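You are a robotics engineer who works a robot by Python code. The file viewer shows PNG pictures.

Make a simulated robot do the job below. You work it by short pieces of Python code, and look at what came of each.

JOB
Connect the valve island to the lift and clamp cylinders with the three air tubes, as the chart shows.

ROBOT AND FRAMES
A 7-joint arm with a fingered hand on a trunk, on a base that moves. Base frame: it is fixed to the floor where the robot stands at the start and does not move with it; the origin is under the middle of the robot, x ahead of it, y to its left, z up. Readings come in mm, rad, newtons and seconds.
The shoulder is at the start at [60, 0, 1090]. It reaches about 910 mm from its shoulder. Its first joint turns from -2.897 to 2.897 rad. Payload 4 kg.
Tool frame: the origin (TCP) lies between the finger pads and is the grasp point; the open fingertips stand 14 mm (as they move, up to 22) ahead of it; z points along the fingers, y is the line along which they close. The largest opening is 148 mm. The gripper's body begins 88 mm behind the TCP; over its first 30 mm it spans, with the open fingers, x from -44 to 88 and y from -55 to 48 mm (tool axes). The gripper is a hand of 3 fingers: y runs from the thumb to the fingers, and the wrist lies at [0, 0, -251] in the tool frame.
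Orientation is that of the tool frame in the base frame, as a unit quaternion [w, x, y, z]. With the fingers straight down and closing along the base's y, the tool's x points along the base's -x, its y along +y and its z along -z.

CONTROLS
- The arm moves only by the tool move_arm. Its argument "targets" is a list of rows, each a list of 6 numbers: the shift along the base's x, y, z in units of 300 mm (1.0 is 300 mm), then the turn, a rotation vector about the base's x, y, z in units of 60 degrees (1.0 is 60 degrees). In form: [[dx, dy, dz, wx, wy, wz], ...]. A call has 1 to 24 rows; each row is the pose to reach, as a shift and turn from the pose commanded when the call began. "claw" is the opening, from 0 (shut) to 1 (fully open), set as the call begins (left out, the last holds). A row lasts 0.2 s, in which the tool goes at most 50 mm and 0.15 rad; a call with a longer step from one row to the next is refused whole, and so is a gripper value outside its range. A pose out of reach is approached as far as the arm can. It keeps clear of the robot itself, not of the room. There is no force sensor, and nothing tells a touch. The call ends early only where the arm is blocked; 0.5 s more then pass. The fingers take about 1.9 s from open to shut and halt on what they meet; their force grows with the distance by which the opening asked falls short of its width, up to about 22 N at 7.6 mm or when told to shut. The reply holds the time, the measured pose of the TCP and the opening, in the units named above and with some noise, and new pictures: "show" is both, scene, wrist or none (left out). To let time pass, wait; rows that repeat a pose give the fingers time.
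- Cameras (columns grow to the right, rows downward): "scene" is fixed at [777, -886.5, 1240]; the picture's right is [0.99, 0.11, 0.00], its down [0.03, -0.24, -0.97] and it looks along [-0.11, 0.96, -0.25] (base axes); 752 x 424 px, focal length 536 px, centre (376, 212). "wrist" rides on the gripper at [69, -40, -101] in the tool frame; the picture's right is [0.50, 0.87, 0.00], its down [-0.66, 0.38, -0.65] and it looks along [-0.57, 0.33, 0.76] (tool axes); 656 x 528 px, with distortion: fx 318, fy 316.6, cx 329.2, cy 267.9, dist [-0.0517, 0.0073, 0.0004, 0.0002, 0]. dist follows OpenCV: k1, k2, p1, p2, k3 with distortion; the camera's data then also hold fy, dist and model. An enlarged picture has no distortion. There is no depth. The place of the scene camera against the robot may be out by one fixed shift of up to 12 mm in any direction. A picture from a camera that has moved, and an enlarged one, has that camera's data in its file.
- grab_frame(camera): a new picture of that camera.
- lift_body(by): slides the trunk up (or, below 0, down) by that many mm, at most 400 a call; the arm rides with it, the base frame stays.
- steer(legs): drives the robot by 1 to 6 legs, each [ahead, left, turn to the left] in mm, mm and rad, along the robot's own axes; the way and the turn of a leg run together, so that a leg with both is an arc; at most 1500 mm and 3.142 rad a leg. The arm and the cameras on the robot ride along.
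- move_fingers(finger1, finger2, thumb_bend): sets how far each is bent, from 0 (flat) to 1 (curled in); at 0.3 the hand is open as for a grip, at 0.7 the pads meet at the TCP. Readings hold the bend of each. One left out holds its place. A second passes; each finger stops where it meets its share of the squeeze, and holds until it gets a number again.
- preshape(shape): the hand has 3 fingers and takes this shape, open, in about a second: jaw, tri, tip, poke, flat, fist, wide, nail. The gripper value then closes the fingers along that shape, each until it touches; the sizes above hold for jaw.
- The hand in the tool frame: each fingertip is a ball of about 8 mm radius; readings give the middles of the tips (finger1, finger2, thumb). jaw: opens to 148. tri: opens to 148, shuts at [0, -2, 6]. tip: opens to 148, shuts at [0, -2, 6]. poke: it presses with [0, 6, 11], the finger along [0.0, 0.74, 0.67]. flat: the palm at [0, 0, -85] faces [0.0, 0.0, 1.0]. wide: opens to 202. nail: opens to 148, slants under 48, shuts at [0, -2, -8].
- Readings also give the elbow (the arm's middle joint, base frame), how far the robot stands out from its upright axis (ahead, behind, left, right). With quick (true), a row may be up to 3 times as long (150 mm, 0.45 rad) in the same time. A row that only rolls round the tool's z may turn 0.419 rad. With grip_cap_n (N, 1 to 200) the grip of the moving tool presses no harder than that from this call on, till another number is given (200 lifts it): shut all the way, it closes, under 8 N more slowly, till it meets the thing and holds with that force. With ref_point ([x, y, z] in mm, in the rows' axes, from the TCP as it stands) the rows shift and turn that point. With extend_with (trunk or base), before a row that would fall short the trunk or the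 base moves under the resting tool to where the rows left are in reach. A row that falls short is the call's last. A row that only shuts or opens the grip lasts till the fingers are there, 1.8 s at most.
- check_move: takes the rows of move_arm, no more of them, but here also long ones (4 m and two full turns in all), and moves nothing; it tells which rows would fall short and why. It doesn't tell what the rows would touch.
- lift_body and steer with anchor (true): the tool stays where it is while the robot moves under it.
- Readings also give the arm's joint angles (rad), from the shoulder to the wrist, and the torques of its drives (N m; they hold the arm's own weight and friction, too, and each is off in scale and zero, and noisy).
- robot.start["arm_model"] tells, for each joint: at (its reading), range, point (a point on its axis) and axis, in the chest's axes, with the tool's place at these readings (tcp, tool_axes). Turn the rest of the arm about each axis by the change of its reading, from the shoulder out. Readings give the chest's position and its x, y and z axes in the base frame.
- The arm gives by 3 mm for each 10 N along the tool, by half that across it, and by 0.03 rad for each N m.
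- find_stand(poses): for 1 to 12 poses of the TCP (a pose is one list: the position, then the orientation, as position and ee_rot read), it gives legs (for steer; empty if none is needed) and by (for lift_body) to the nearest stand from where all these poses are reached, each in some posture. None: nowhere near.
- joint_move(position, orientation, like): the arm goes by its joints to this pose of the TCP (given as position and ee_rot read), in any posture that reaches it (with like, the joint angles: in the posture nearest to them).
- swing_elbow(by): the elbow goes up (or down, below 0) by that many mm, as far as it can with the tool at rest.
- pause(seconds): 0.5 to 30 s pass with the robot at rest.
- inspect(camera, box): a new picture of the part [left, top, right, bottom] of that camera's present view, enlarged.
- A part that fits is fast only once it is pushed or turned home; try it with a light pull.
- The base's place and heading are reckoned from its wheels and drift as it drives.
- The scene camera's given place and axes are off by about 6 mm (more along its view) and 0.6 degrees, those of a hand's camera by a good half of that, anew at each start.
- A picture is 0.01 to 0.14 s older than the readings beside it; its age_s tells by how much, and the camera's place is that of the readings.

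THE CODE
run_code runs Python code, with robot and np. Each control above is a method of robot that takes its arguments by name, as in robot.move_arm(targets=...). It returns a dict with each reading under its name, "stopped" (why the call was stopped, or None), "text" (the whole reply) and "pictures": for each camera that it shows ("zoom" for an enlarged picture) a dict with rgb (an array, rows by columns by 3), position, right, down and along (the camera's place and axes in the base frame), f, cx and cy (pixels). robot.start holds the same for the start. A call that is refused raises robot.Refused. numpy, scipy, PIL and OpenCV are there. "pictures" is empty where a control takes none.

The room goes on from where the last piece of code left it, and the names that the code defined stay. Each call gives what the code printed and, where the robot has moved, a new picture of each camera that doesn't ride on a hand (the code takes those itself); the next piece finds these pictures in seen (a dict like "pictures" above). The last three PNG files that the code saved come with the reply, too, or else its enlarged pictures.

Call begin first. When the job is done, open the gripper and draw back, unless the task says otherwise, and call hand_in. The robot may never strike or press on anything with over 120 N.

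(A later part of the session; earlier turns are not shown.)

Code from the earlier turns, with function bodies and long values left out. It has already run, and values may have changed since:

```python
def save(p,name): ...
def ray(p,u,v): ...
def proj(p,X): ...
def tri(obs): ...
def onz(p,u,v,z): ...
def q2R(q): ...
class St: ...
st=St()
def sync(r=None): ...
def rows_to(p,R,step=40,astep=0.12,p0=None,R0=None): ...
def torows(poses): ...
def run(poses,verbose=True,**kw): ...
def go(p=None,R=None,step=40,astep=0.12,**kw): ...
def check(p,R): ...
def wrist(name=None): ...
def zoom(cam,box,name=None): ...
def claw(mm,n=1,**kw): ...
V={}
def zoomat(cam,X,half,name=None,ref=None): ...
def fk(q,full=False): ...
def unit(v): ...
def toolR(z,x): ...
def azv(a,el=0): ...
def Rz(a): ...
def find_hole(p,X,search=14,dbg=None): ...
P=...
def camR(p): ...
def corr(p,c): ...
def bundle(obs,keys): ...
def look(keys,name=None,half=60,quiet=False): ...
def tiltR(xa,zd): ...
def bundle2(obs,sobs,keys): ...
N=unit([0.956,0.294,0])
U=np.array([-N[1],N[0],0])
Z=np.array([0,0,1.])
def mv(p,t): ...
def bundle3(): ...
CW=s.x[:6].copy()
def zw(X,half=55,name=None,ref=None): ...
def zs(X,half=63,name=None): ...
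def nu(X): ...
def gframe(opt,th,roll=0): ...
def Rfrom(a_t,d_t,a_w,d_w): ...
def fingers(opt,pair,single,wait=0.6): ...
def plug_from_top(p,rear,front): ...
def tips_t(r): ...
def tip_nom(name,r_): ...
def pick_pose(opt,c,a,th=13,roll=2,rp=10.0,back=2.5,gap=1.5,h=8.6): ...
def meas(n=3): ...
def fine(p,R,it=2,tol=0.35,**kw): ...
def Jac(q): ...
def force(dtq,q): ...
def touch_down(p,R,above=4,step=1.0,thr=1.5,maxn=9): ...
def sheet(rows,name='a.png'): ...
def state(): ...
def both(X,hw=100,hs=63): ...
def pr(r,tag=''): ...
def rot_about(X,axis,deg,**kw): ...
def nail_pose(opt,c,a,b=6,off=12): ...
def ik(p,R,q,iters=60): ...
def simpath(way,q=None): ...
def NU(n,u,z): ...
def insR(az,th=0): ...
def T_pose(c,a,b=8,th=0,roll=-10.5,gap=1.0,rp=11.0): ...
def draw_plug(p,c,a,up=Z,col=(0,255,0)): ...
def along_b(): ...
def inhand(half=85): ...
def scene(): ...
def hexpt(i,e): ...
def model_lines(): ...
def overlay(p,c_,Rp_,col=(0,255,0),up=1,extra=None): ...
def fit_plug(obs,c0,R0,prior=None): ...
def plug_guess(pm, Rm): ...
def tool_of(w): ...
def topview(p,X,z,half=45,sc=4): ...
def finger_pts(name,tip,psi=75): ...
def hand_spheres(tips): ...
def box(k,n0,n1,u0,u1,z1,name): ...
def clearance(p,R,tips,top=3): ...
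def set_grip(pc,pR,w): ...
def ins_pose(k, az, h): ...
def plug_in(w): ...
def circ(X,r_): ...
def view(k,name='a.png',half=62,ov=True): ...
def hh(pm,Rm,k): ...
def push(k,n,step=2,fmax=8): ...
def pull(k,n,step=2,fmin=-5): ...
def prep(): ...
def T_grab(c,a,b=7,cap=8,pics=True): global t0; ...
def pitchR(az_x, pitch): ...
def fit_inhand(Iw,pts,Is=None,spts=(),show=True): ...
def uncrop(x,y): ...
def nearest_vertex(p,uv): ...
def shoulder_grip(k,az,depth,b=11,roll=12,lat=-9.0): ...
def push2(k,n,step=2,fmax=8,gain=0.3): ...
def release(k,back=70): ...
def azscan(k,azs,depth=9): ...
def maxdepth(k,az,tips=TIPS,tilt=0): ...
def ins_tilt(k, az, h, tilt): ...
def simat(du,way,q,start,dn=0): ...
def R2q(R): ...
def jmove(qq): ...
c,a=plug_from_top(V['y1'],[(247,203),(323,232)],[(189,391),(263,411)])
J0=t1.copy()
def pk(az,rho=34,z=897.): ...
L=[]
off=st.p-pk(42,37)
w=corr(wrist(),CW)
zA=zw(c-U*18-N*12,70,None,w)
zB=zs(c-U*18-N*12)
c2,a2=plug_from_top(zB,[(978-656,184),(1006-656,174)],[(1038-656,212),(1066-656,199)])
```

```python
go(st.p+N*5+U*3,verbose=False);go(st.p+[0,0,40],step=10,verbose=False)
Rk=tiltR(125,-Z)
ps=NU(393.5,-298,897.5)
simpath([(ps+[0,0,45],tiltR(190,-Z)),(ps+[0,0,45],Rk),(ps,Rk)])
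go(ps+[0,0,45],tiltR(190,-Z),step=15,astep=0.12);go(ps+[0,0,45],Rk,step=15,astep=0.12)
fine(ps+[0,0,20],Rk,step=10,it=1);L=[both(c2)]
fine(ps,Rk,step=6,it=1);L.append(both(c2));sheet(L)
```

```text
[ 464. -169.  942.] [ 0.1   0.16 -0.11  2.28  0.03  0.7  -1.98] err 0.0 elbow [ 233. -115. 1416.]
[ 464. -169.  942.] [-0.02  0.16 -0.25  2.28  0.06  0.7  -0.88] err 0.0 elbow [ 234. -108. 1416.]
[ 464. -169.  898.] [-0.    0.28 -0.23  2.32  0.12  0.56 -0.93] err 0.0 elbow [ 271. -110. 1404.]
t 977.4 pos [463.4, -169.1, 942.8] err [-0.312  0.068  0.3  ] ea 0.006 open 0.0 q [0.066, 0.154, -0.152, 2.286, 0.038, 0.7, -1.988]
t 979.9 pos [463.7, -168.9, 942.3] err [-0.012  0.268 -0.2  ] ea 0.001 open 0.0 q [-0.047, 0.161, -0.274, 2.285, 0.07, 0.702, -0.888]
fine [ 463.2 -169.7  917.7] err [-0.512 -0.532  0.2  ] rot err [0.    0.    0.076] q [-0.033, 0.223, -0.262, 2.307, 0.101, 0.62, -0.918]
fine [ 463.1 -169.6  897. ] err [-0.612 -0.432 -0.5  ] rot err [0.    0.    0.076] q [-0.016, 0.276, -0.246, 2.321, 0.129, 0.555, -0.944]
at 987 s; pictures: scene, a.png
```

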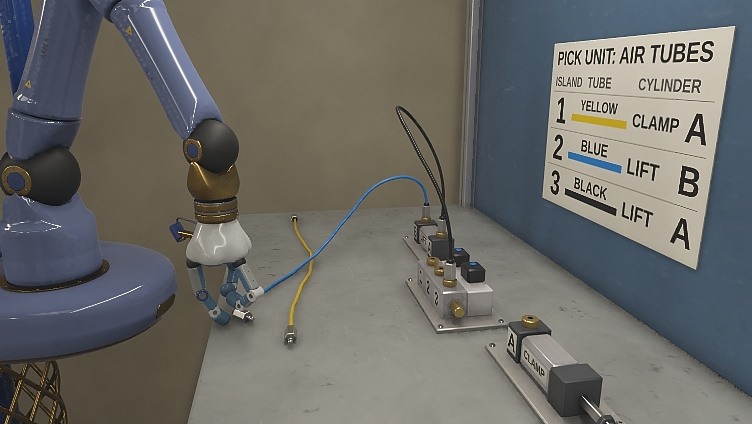

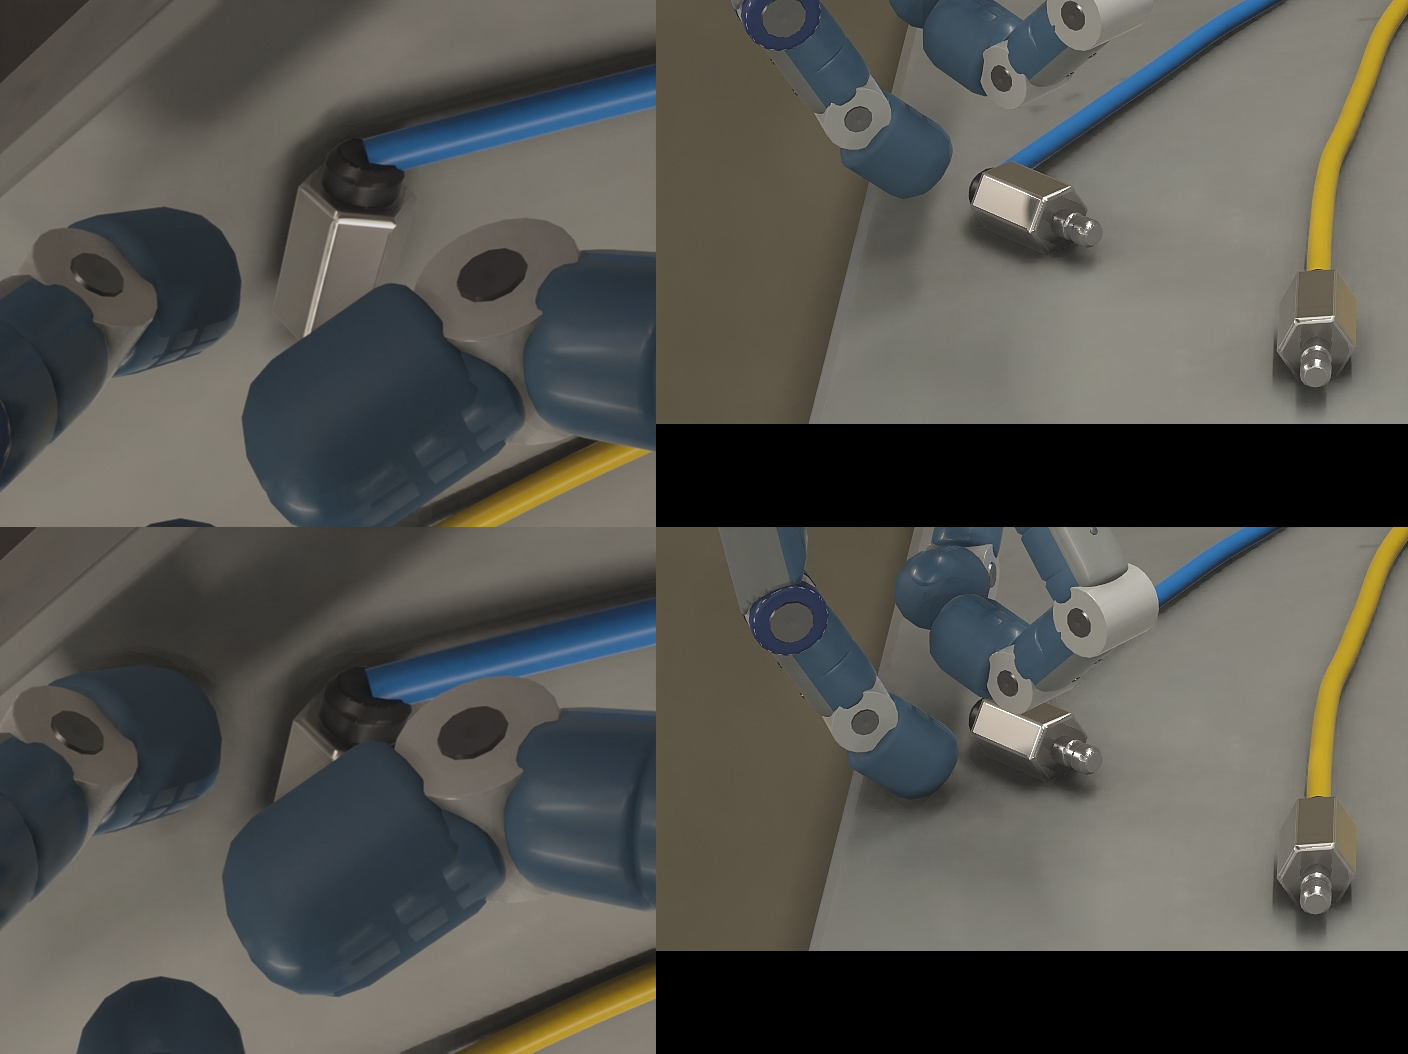

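```python
L=[]
go(st.p+U*6+N*1,step=4,verbose=False)
for i in range(2):
    go(st.p+N*11+U*3.5,step=3,verbose=False);L.append(both(c2+N*8))
sheet(L)
```

```text
at 990 s; pictures: scene, a.png
```

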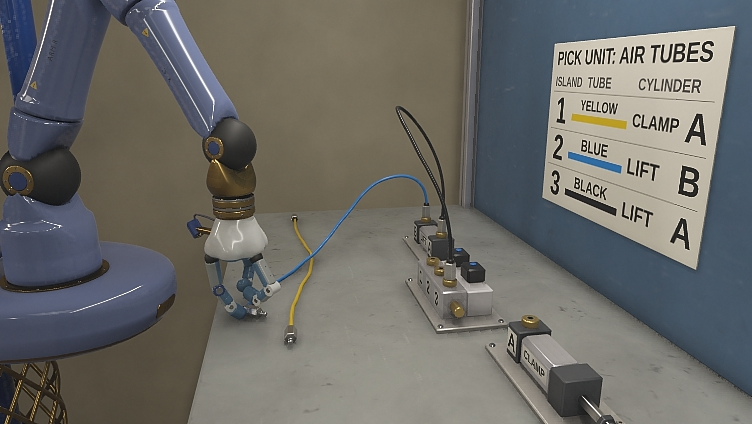

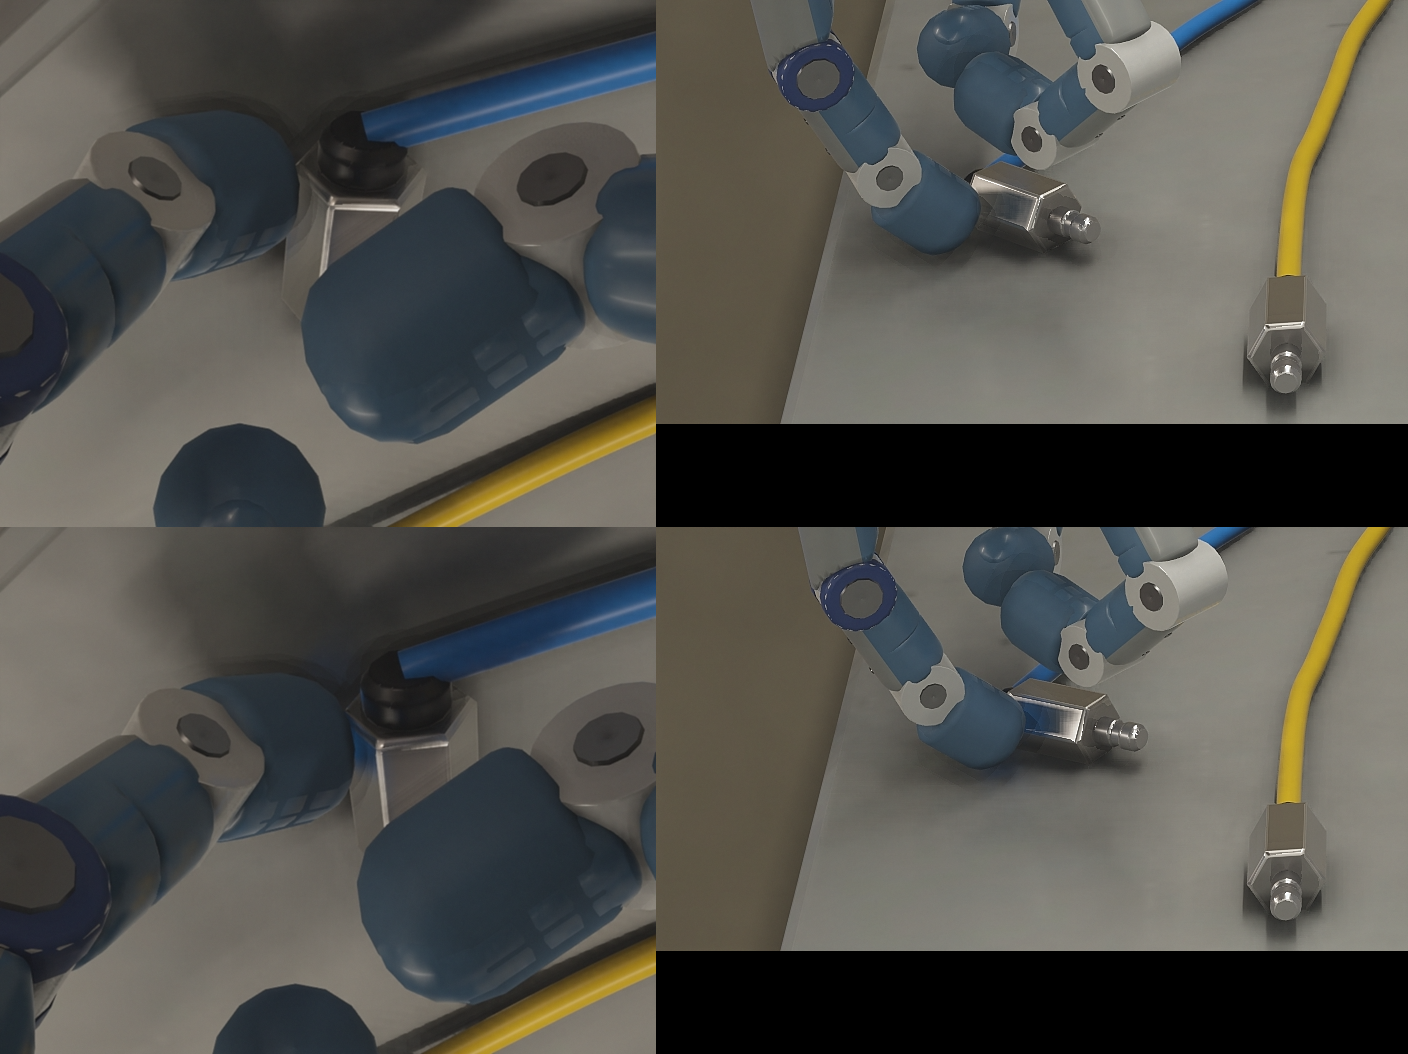

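```python
go(st.p-N*4-U*3,verbose=False);go(st.p+[0,0,45],step=10,verbose=False)
go(NU(450,-270,945),tiltR(190,-Z),step=15,astep=0.12);go(NU(452,-245,945),tiltR(245,-Z),step=15,astep=0.12);meas(1)
w=corr(wrist(),CW);zA=zw(NU(432,-281,888),60,None,w);zB=zs(NU(432,-281,888))
sheet([[zA['rgb'],zB['rgb']]])
```

```text
t 994.2 pos [509.6, -126.3, 944.5] err [ 0.115 -0.503 -0.5  ] ea 0.005 open 0.0 q [0.03, 0.244, -0.037, 2.149, 0.01, 0.745, -1.815]
t 996.3 pos [503.0, -102.0, 944.9] err [-1.048 -0.687 -0.1  ] ea 0.003 open 0.0 q [0.136, 0.234, 0.15, 2.164, -0.045, 0.745, -2.665]
at 997 s; pictures: scene, a.png
```

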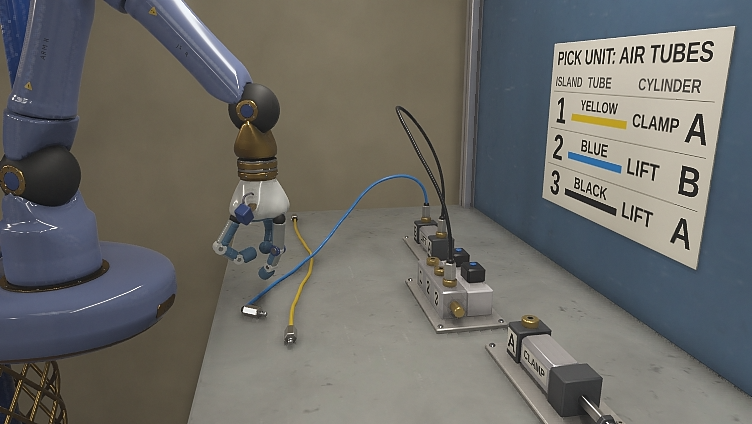

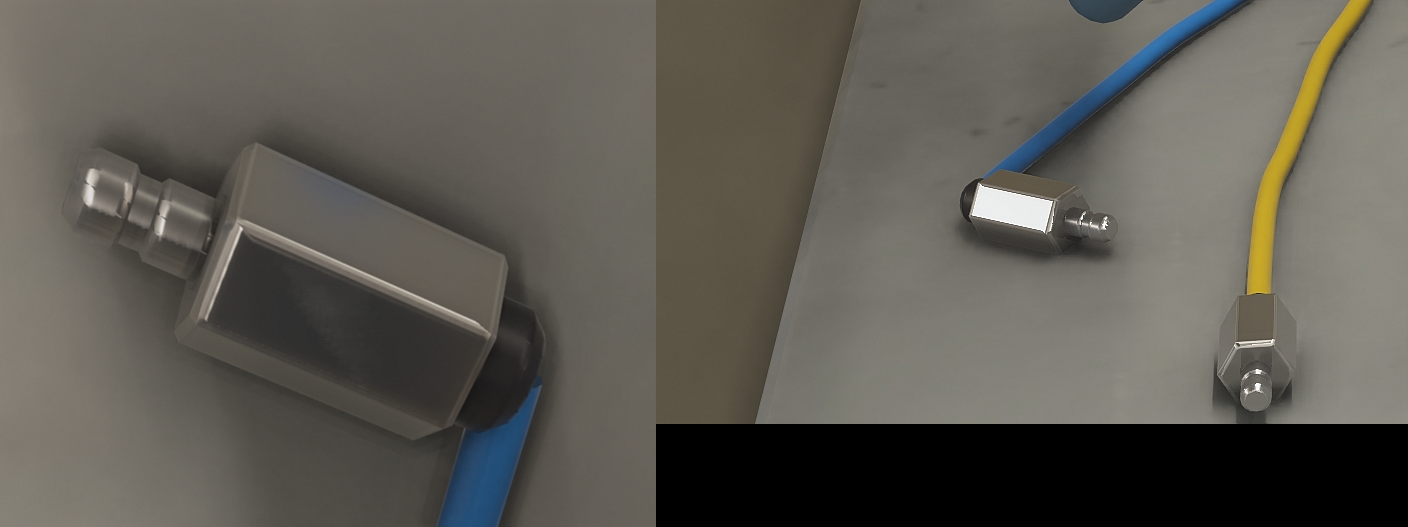

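```python
c,a=plug_from_top(zA,[(492,335),(455,425)],[(238,221),(201,322)]);J0=c-a*19.3;print(nu(c),nu(J0))
az0=np.degrees(np.arctan2(a[1],a[0]));Rk=tiltR(245,-Z)
fine(pk(az0+30,44,915),Rk,step=15,it=1);fine(pk(az0+30,44),Rk,step=6,it=1)
off=st.p-pk(az0+30,44);L=[]
for azs in ([23,16,9,2,-5],[-11,-17,-23,-29]):
    for az in azs: go(pk(az0+az,43)+off,verbose=False)
    L.append(both(c-U*10-N*8))
sheet(L)
```

```text
plug c [ 493.684 -139.113  888.   ] az -17.1 len 24.8 w 8.5 9.0
[ 430.982 -278.084  888.   ] [ 415.024 -267.228  888.   ]
fine [ 519.3 -122.7  916.5] err [1.165 0.929 1.5  ] rot err [ 0.255  0.027 -0.005] q [0.127, 0.333, 0.079, 2.136, -0.035, 0.674, -2.73]
fine [ 517.5 -123.9  897.3] err [-0.635 -0.271  0.3  ] rot err [ 0.255  0.027 -0.005] q [0.127, 0.372, 0.079, 2.154, -0.042, 0.616, -2.724]
at 1009 s; pictures: scene, a.png
```

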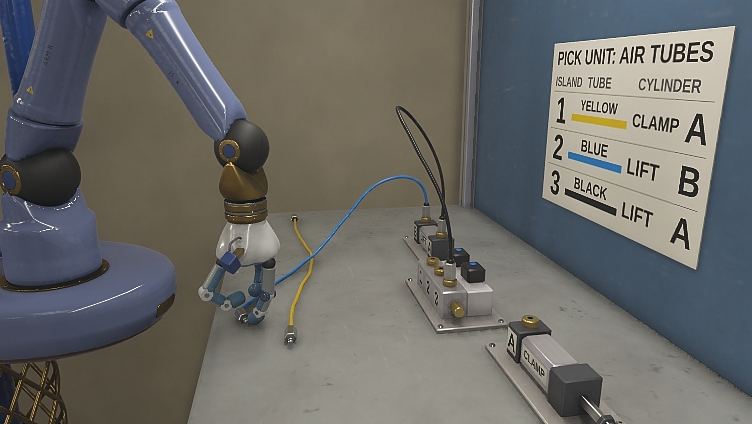

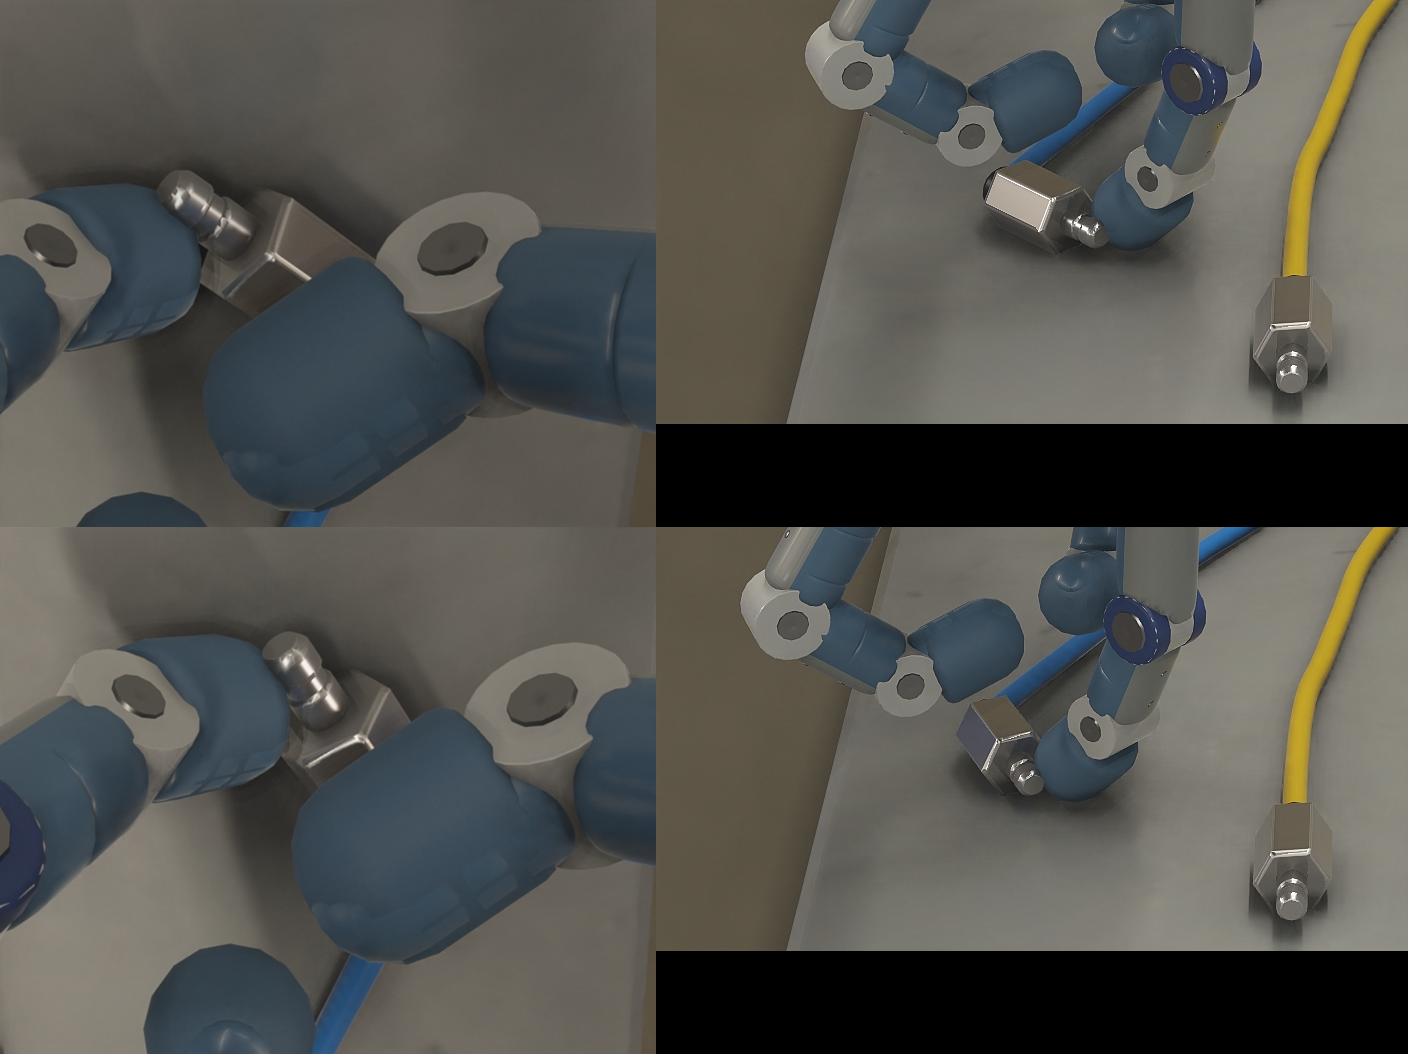

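```python
L=[]
for azs,rho in (([-34,-39,-44],45),([-49,-54],45.5)):
    for az in azs: go(pk(az0+az,rho)+off,verbose=False)
    L.append(both(c-U*14-N*14))
sheet(L)
```

```text
at 1011 s; pictures: scene, a.png
```

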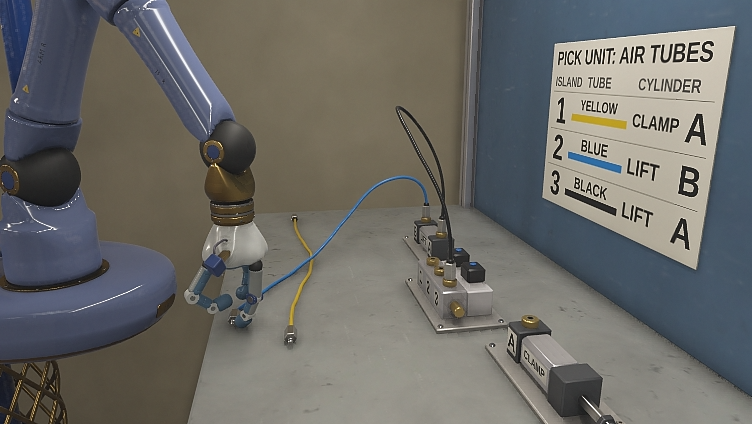

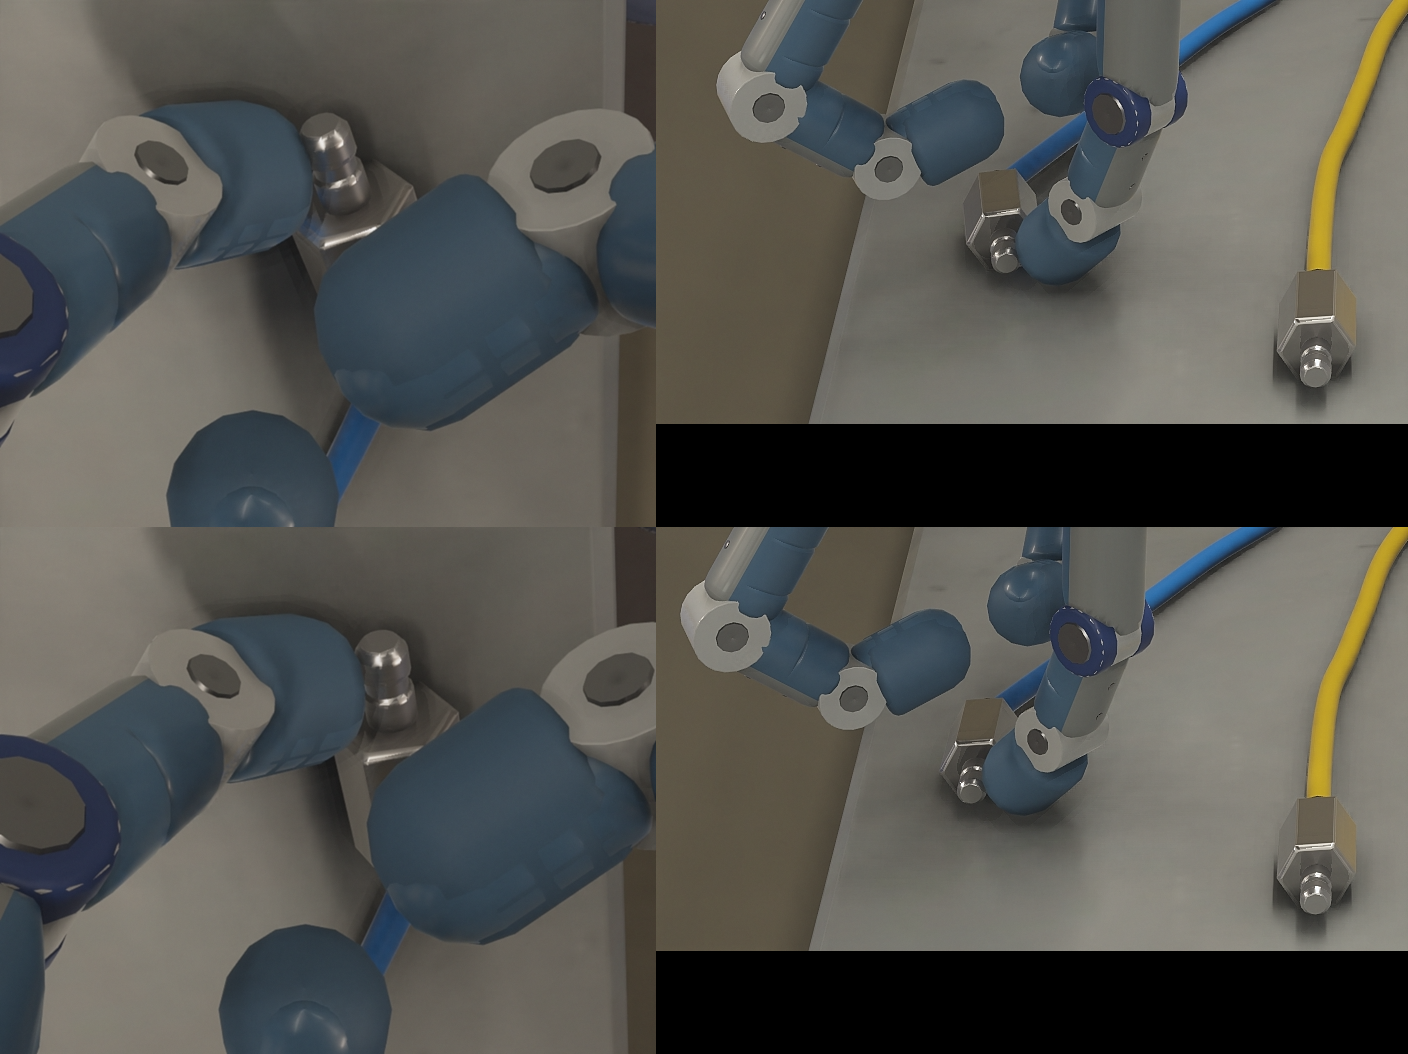

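```python
go(st.p+N*5,verbose=False);go(st.p+[0,0,50],step=10,verbose=False)
cN=NU(412,-290,888)
go(cN+[0,0,75],tiltR(175,-Z),step=15,astep=0.14);go(cN+[0,0,75],tiltR(102,-Z),step=15,astep=0.14)
prep()
fine(cN+[0,0,56]+azv(102)*14,tiltR(102,-Z),step=20)
w=corr(wrist(),CW);V['y1']=zw(cN,50,None,w);sheet([[w['rgb'],V['y1']['rgb']]])
```

```text
t 1015.6 pos [478.4, -156.3, 962.3] err [-0.643 -0.217 -0.7  ] ea 0.006 open 0.0 q [0.115, 0.143, -0.047, 2.218, 0.009, 0.777, -1.648]
t 1018.0 pos [478.1, -156.3, 962.0] err [-0.943 -0.217 -1.   ] ea 0.003 open 0.0 q [0.003, 0.147, -0.169, 2.217, 0.037, 0.778, -0.405]
 1022.2 nail 9.7 [0.74, 0.74, 0.61] [[9.1, 5.2, -8.8], [-9.3, 4.6, -8.9], [-0.2, -13.0, -8.7]]
 1025.9 fingers 28.9 [0.73, 0.73, 0.44] [[10.3, 6.2, -8.4], [-9.2, 5.4, -9.8], [-0.1, -36.6, -3.8]]
fine [ 476.2 -141.6  944.1] err [0.068 0.789 0.1  ] rot err [ 0.089 -0.072  0.179] q [-0.021, 0.175, -0.15, 2.253, 0.042, 0.716, -0.372]
at 1031 s; pictures: scene, a.png
```

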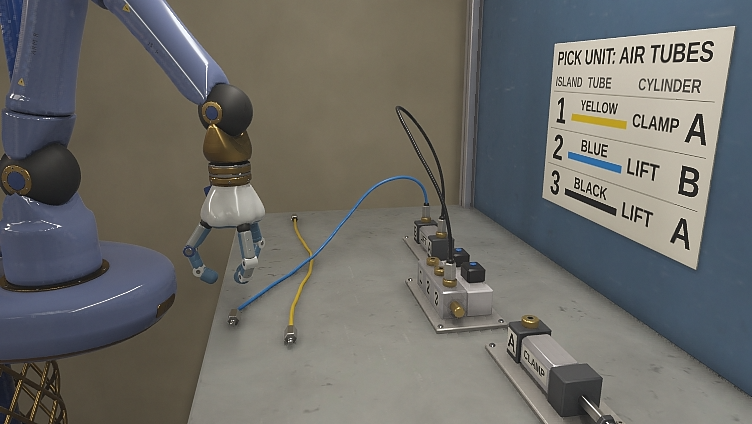

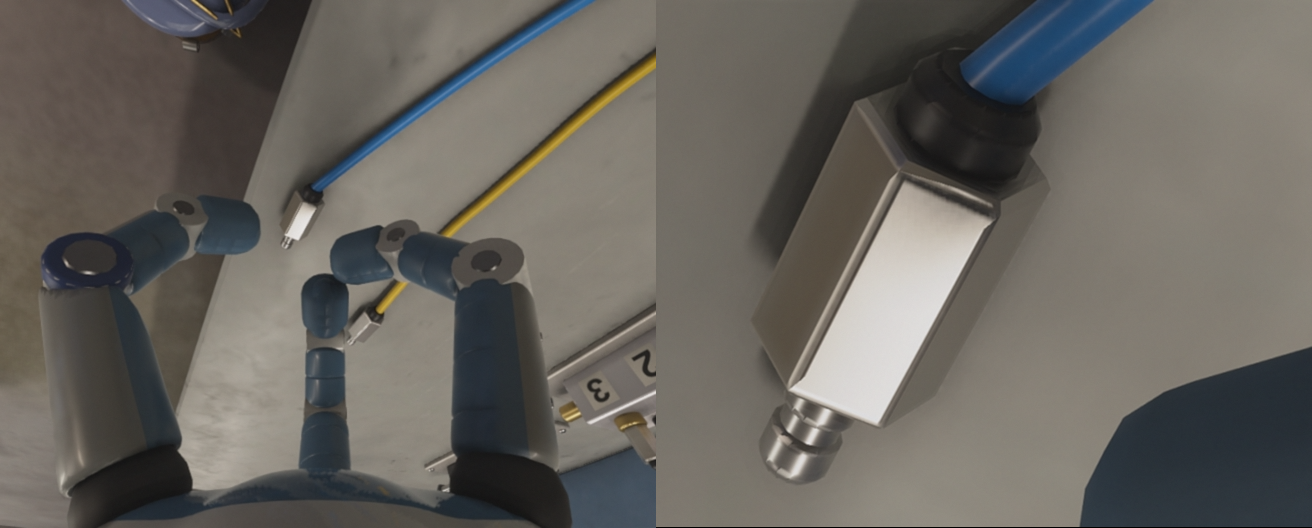

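```python
c,a=plug_from_top(V['y1'],[(899-656,168),(1001-656,203)],[(787-656,389),(884-656,427)]);print(nu(c))
L=T_grab(c,a,b=3.0);sheet(L)
```

```text
plug c [ 472.455 -160.343  888.   ] az -74.3 len 25.0 w 8.9 9.4
[ 404.451 -292.136  888.   ]
fine [ 480.3 -154.   890.3] err [-0.686  0.833 -0.528] rot err [-0.159 -0.15   0.045] q [-0.052, 0.384, -0.192, 2.18, 0.033, 0.695, -0.431]
fine [ 480.75 -155.25  883.7 ] err [-0.236 -0.417 -0.128] rot err [-0.159 -0.15   0.045] q [-0.047, 0.401, -0.188, 2.182, 0.038, 0.674, -0.436]
touch [ 479.95 -154.85  880.  ] [-1.036 -0.017 -0.828] [0.219 0.067 2.317] [7.6, 9.1, 8.3]
b 3.3081270269808565
 1045.1 nail 17.9 [0.73, 0.73, 0.54] [[10.1, 6.2, -8.4], [-9.2, 5.4, -9.8], [-0.1, -24.8, -7.2]]
[ 479.7 -154.9  879.7] F [-0.882 -0.12   2.424] [0.73, 0.73, 0.54] [[8.7, 6.3, -8.4], [-8.6, 6.0, -9.5], [-0.2, -23.2, -7.2]] [7.3, 8.4, 9.6]
[ 481.7 -155.3  879.4] F [-1.72   0.074  5.951] [0.73, 0.73, 0.54] [[8.6, 7.8, -9.7], [-8.9, 7.3, -8.9], [-0.2, -24.0, -8.5]] [9.0, 8.2, 8.1]
 1048.7 nail 16.7 [0.74, 0.74, 0.54] [[7.6, 6.0, -9.9], [-8.1, 6.0, -9.7], [-0.2, -24.0, -8.5]]
[ 481.8 -155.3  879. ] F [-0.815 -0.328  4.762] [0.74, 0.74, 0.54] [[7.6, 6.0, -9.9], [-8.1, 6.0, -9.7], [-0.2, -24.0, -8.5]] [8.8, 8.7, 7.7]
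[ 481.5 -154.2  890.5] F [-1.264  0.072  3.183] [0.74, 0.74, 0.54] [[7.6, 6.0, -9.9], [-8.1, 6.0, -9.7], [-0.2, -24.0, -8.5]] [20.3, 20.2, 19.2]
at 1051 s; pictures: scene, a.png
```

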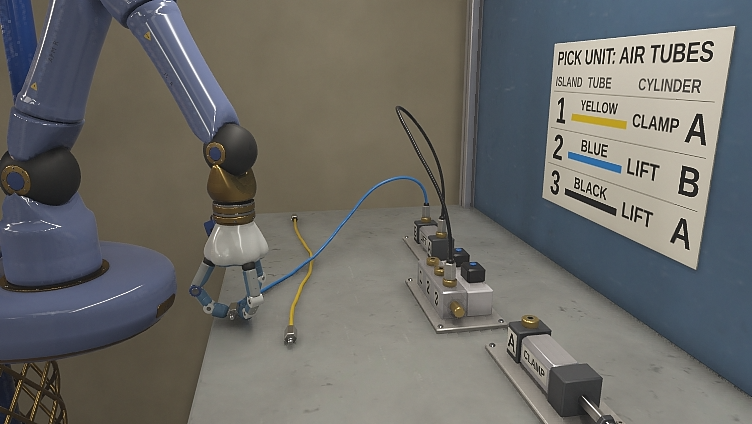

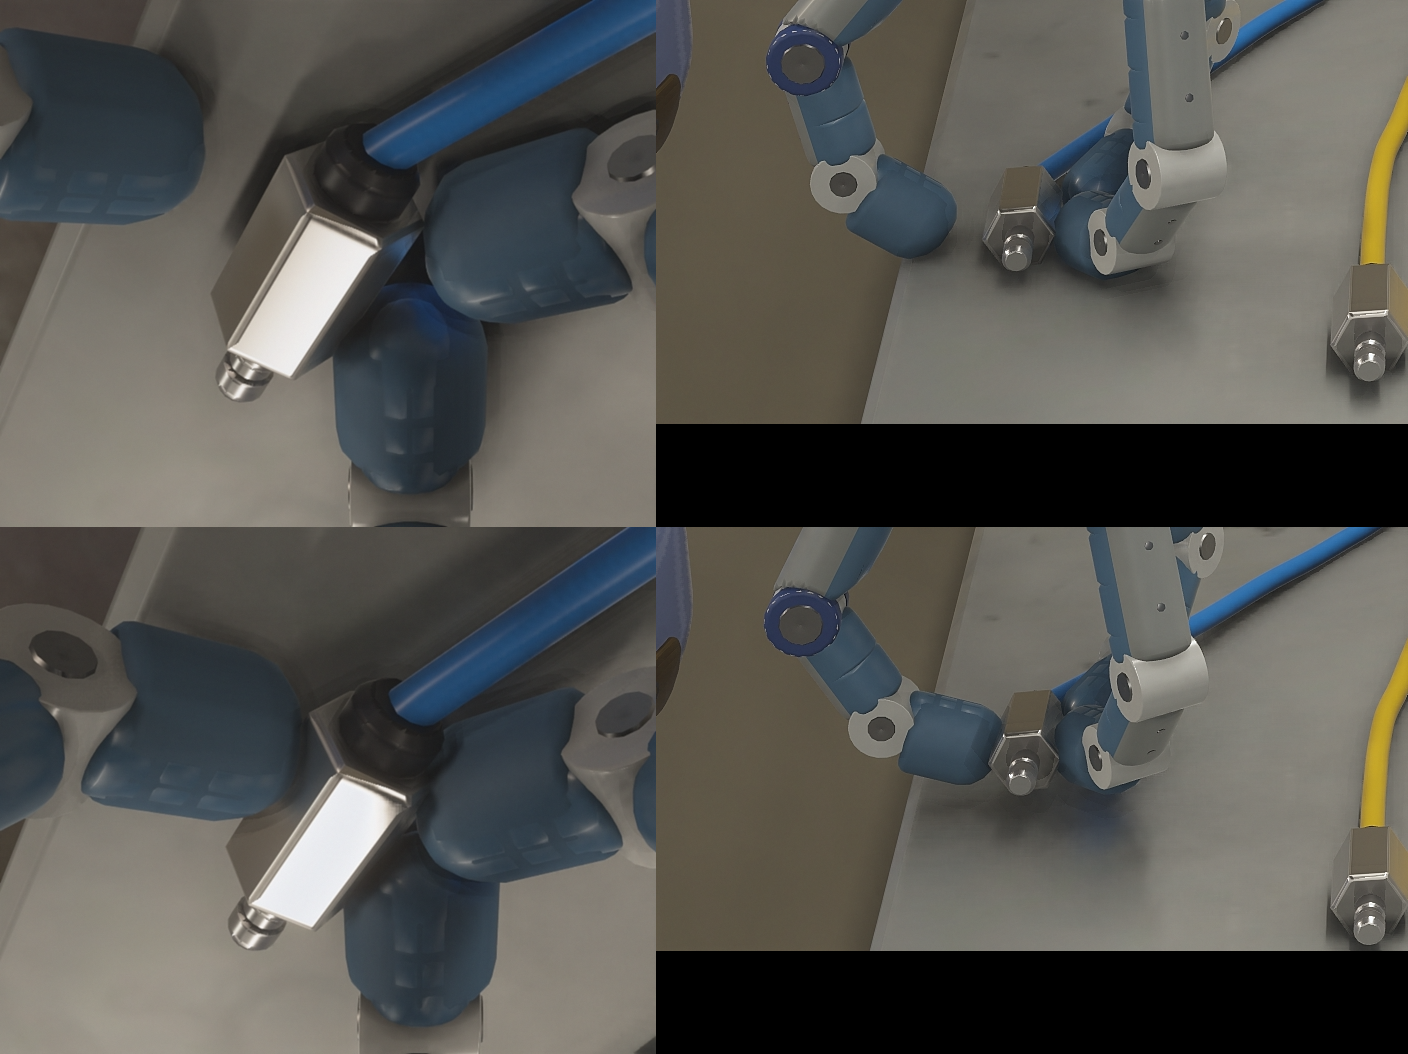

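```python
go(st.p+N*25-[0,0,5],step=6,verbose=False)
pr(claw(0,grip_cap_n=14));pr(claw(0,grip_cap_n=200));meas(2);print(st.tips)
go(st.p+[0,0,15],step=8);meas(1)
Iw=inhand(70);Is=zs(st.p+st.R@np.array([-8,-9,-8]));sheet([[Iw['rgb'],Is['rgb']]])
```

```text
1053.3 nail 14.3 [0.75, 0.75, 0.55] [[6.0, 5.9, -10.2], [-5.5, 6.1, -9.7], [0.1, -22.4, -7.5]]
 1053.9 nail 12.5 [0.75, 0.75, 0.55] [[5.9, 5.5, -8.4], [-5.4, 6.7, -9.0], [-0.3, -21.1, -9.1]]
[[  5.9   5.5  -8.4]
 [ -5.4   6.7  -9. ]
 [ -0.3 -21.1  -9.1]]
t 1055.8 pos [504.2, -148.5, 900.3] err [-1.711 -1.853 -0.43 ] ea 0.002 open 12.5 q [-0.017, 0.349, -0.157, 2.182, 0.082, 0.623, -0.471]
at 1056 s; pictures: scene, a.png
```

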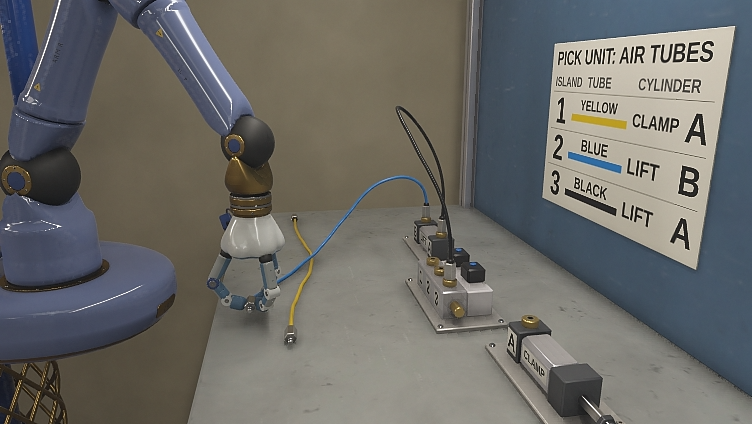

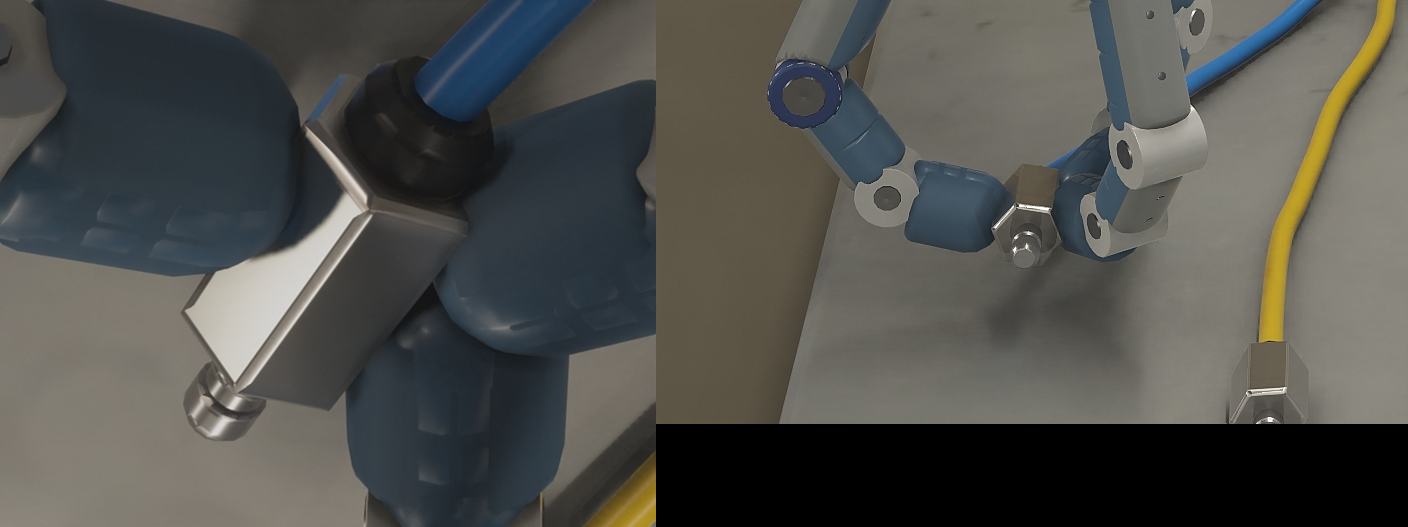

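```python
pc,pR=fit_inhand(Iw,{(2,-1):(367,210),(1,-1):(468,231),(2,1):(238,393),(1,1):(331,410),(3,1):(183,312),(3,-1):(304,124)},Is,[(26.3,(1024-656,257))])
print(st.gR, st.tips)
```

```text
res [ 0.21 -0.09 -0.08  0.14 -0.05 -0.1  -0.2  -0.28 -0.1   0.11  0.01  0.07  0.26 -0.09]
grip centre [-2.841 -7.003 -6.583] axis [-1.    -0.001  0.024]
[[ 0.005 -0.024 -1.   ]
 [ 0.971  0.241 -0.001]
 [ 0.241 -0.97   0.024]] [[  5.4   5.8  -8.9]
 [ -5.4   6.7  -9. ]
 [ -0.3 -21.1  -9.1]]
at 1056 s; pictures: a.png
```

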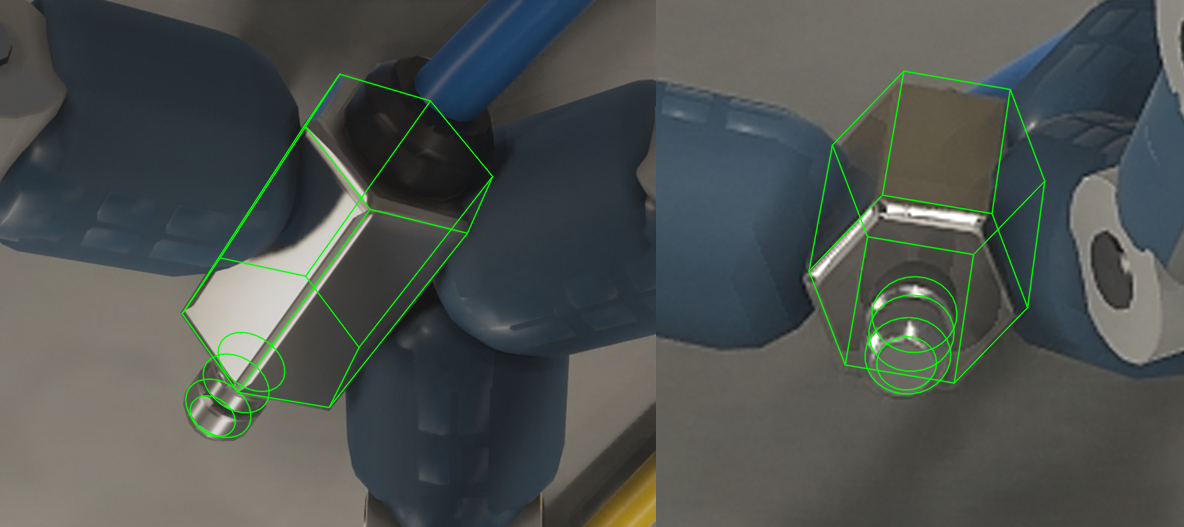

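```python
K='2'
for az in (-35,-40,-45,-50,-55):
    print(az,[maxdepth(K,az,st.tips,t) for t in (0,5)])
W2=[(NU(440,-285,960),tiltR(90,-Z)),(NU(470,-285,1000),tiltR(60,-Z)),(NU(500,-280,1020),pitchR(20,15)),(NU(560,-290,1030),pitchR(-2,35)),(NU(620,-290,1030),pitchR(-8,65)),(P['2']+[0,0,85],insR(-45))]
simpath(W2)
for p_,R_ in W2[:2]: go(p_,R_,step=12,astep=0.07)
meas(1);Iw=inhand(70);sheet([[Iw['rgb'],wrist()['rgb']]])
```

```text
-35 [(np.float64(4.5), ('manif', 'finger2.1')), (np.float64(6.0), ('manif', 'finger2.1'))]
-40 [(np.float64(5.5), ('manif', 'finger2.1')), (np.float64(7.0), ('manif', 'finger2.1'))]
-45 [(np.float64(6.5), ('manif', 'finger2.1')), (np.float64(8.0), ('manif', 'finger2.1'))]
-50 [(np.float64(6.5), ('manif', 'finger2.1')), (np.float64(8.5), ('manif', 'finger2.1'))]
-55 [(np.float64(7.0), ('manif', 'finger2.1')), (np.float64(4.5), ('sol1', 'thumb_b.2'))]
[ 504. -143.  960.] [-0.09  0.22 -0.23  2.14  0.07  0.8  -0.18] err 0.0 elbow [ 252. -100. 1411.]
[ 533. -134. 1000.] [-0.18  0.22 -0.29  1.99  0.08  0.94  0.37] err 0.0 elbow [ 253.  -93. 1411.]
[ 560. -121. 1020.] [-0.21  0.12 -0.35  2.08  0.24  0.73  0.93] err 0.0 elbow [ 218.  -98. 1420.]
[ 621. -113. 1030.] [-0.36  0.1  -0.39  2.21  0.12  0.24  1.47] err 0.2 elbow [ 211.  -92. 1422.]
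[ 678.  -95. 1030.] [-0.75  0.35 -0.69  2.38  0.19 -0.61  1.71] err 0.4 elbow [ 263.  -22. 1397.]
[ 784.  -62. 1029.] [-0.92  0.96 -0.73  1.87  1.1  -0.86  1.5 ] err 0.0 elbow [ 341.  116. 1260.]
t 1057.7 pos [503.0, -143.7, 959.9] err [-1.336 -0.627 -0.1  ] ea 0.006 open 12.5 q [-0.091, 0.211, -0.222, 2.145, 0.059, 0.791, -0.164]
t 1059.7 pos [532.6, -135.0, 1001.7] err [-0.411 -0.745  1.7  ] ea 0.004 open 12.5 q [-0.166, 0.218, -0.281, 1.986, 0.077, 0.948, 0.37]
at 1060 s; pictures: scene, a.png
```

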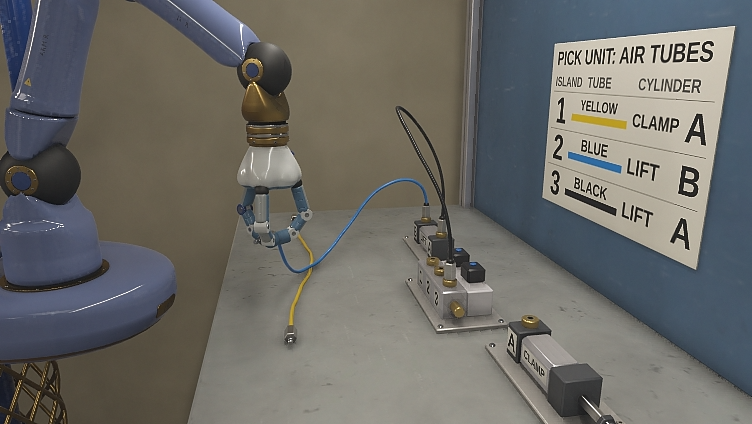

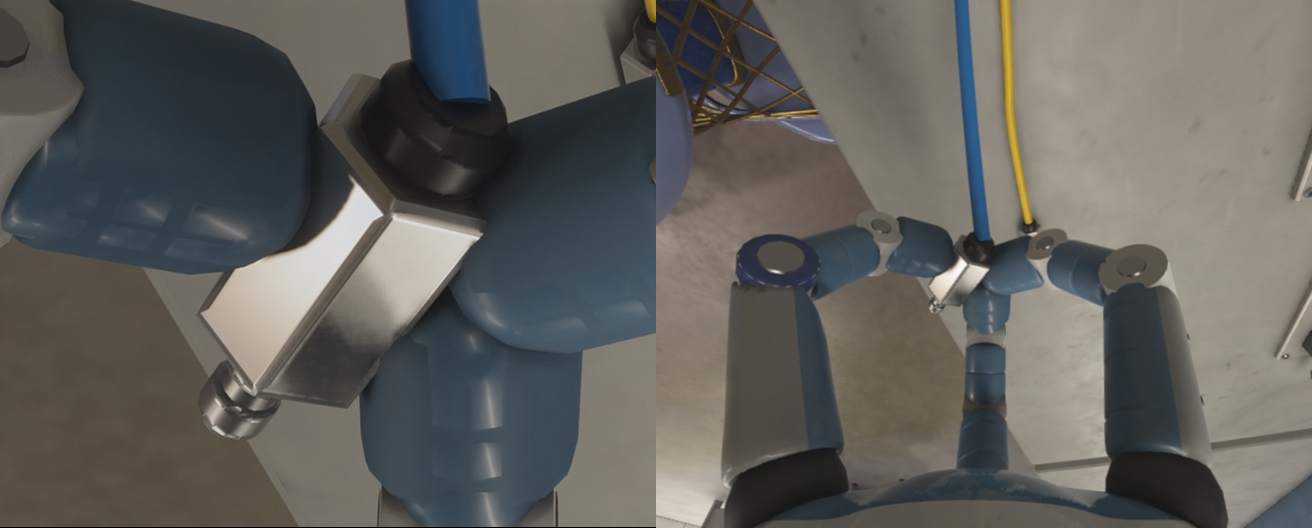

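```python
W2=[(NU(490,-280,1060),pitchR(25,18)),(NU(540,-285,1090),pitchR(2,40))]
simpath(W2+[(NU(620,-290,1060),pitchR(-8,68)),(P['2']+[0,0,85],insR(-45))])
for p_,R_ in W2: go(p_,R_,step=12,astep=0.07)
meas(1);Iw=inhand(70);sheet([[Iw['rgb'],wrist()['rgb']]])
```

```text
[ 551. -124. 1060.] [-0.16  0.01 -0.33  2.07  0.25  0.81  0.82] err 0.0 elbow [ 185. -107. 1426.]
[ 600. -114. 1090.] [-0.16 -0.1  -0.21  2.24  0.13  0.3   1.37] err 0.2 elbow [ 148. -109. 1428.]
[ 678.  -95. 1060.] [ 0.16  0.22  0.31  2.38  0.45 -0.7   1.26] err 0.3 elbow [ 253. -108. 1411.]
[ 784.  -62. 1029.] [-0.15  0.81  0.27  1.87  0.82 -1.38  1.1 ] err 0.1 elbow [ 409.  -53. 1295.]
t 1062.7 pos [549.7, -124.9, 1059.9] err [-0.958 -1.303 -0.1  ] ea 0.004 open 12.4 q [-0.159, 0.009, -0.318, 2.077, 0.243, 0.808, 0.831]
t 1064.9 pos [598.9, -114.4, 1088.9] err [-1.018 -0.721 -1.1  ] ea 0.005 open 12.4 q [-0.14, -0.103, -0.185, 2.253, 0.127, 0.293, 1.375]
at 1065 s; pictures: scene, a.png
```

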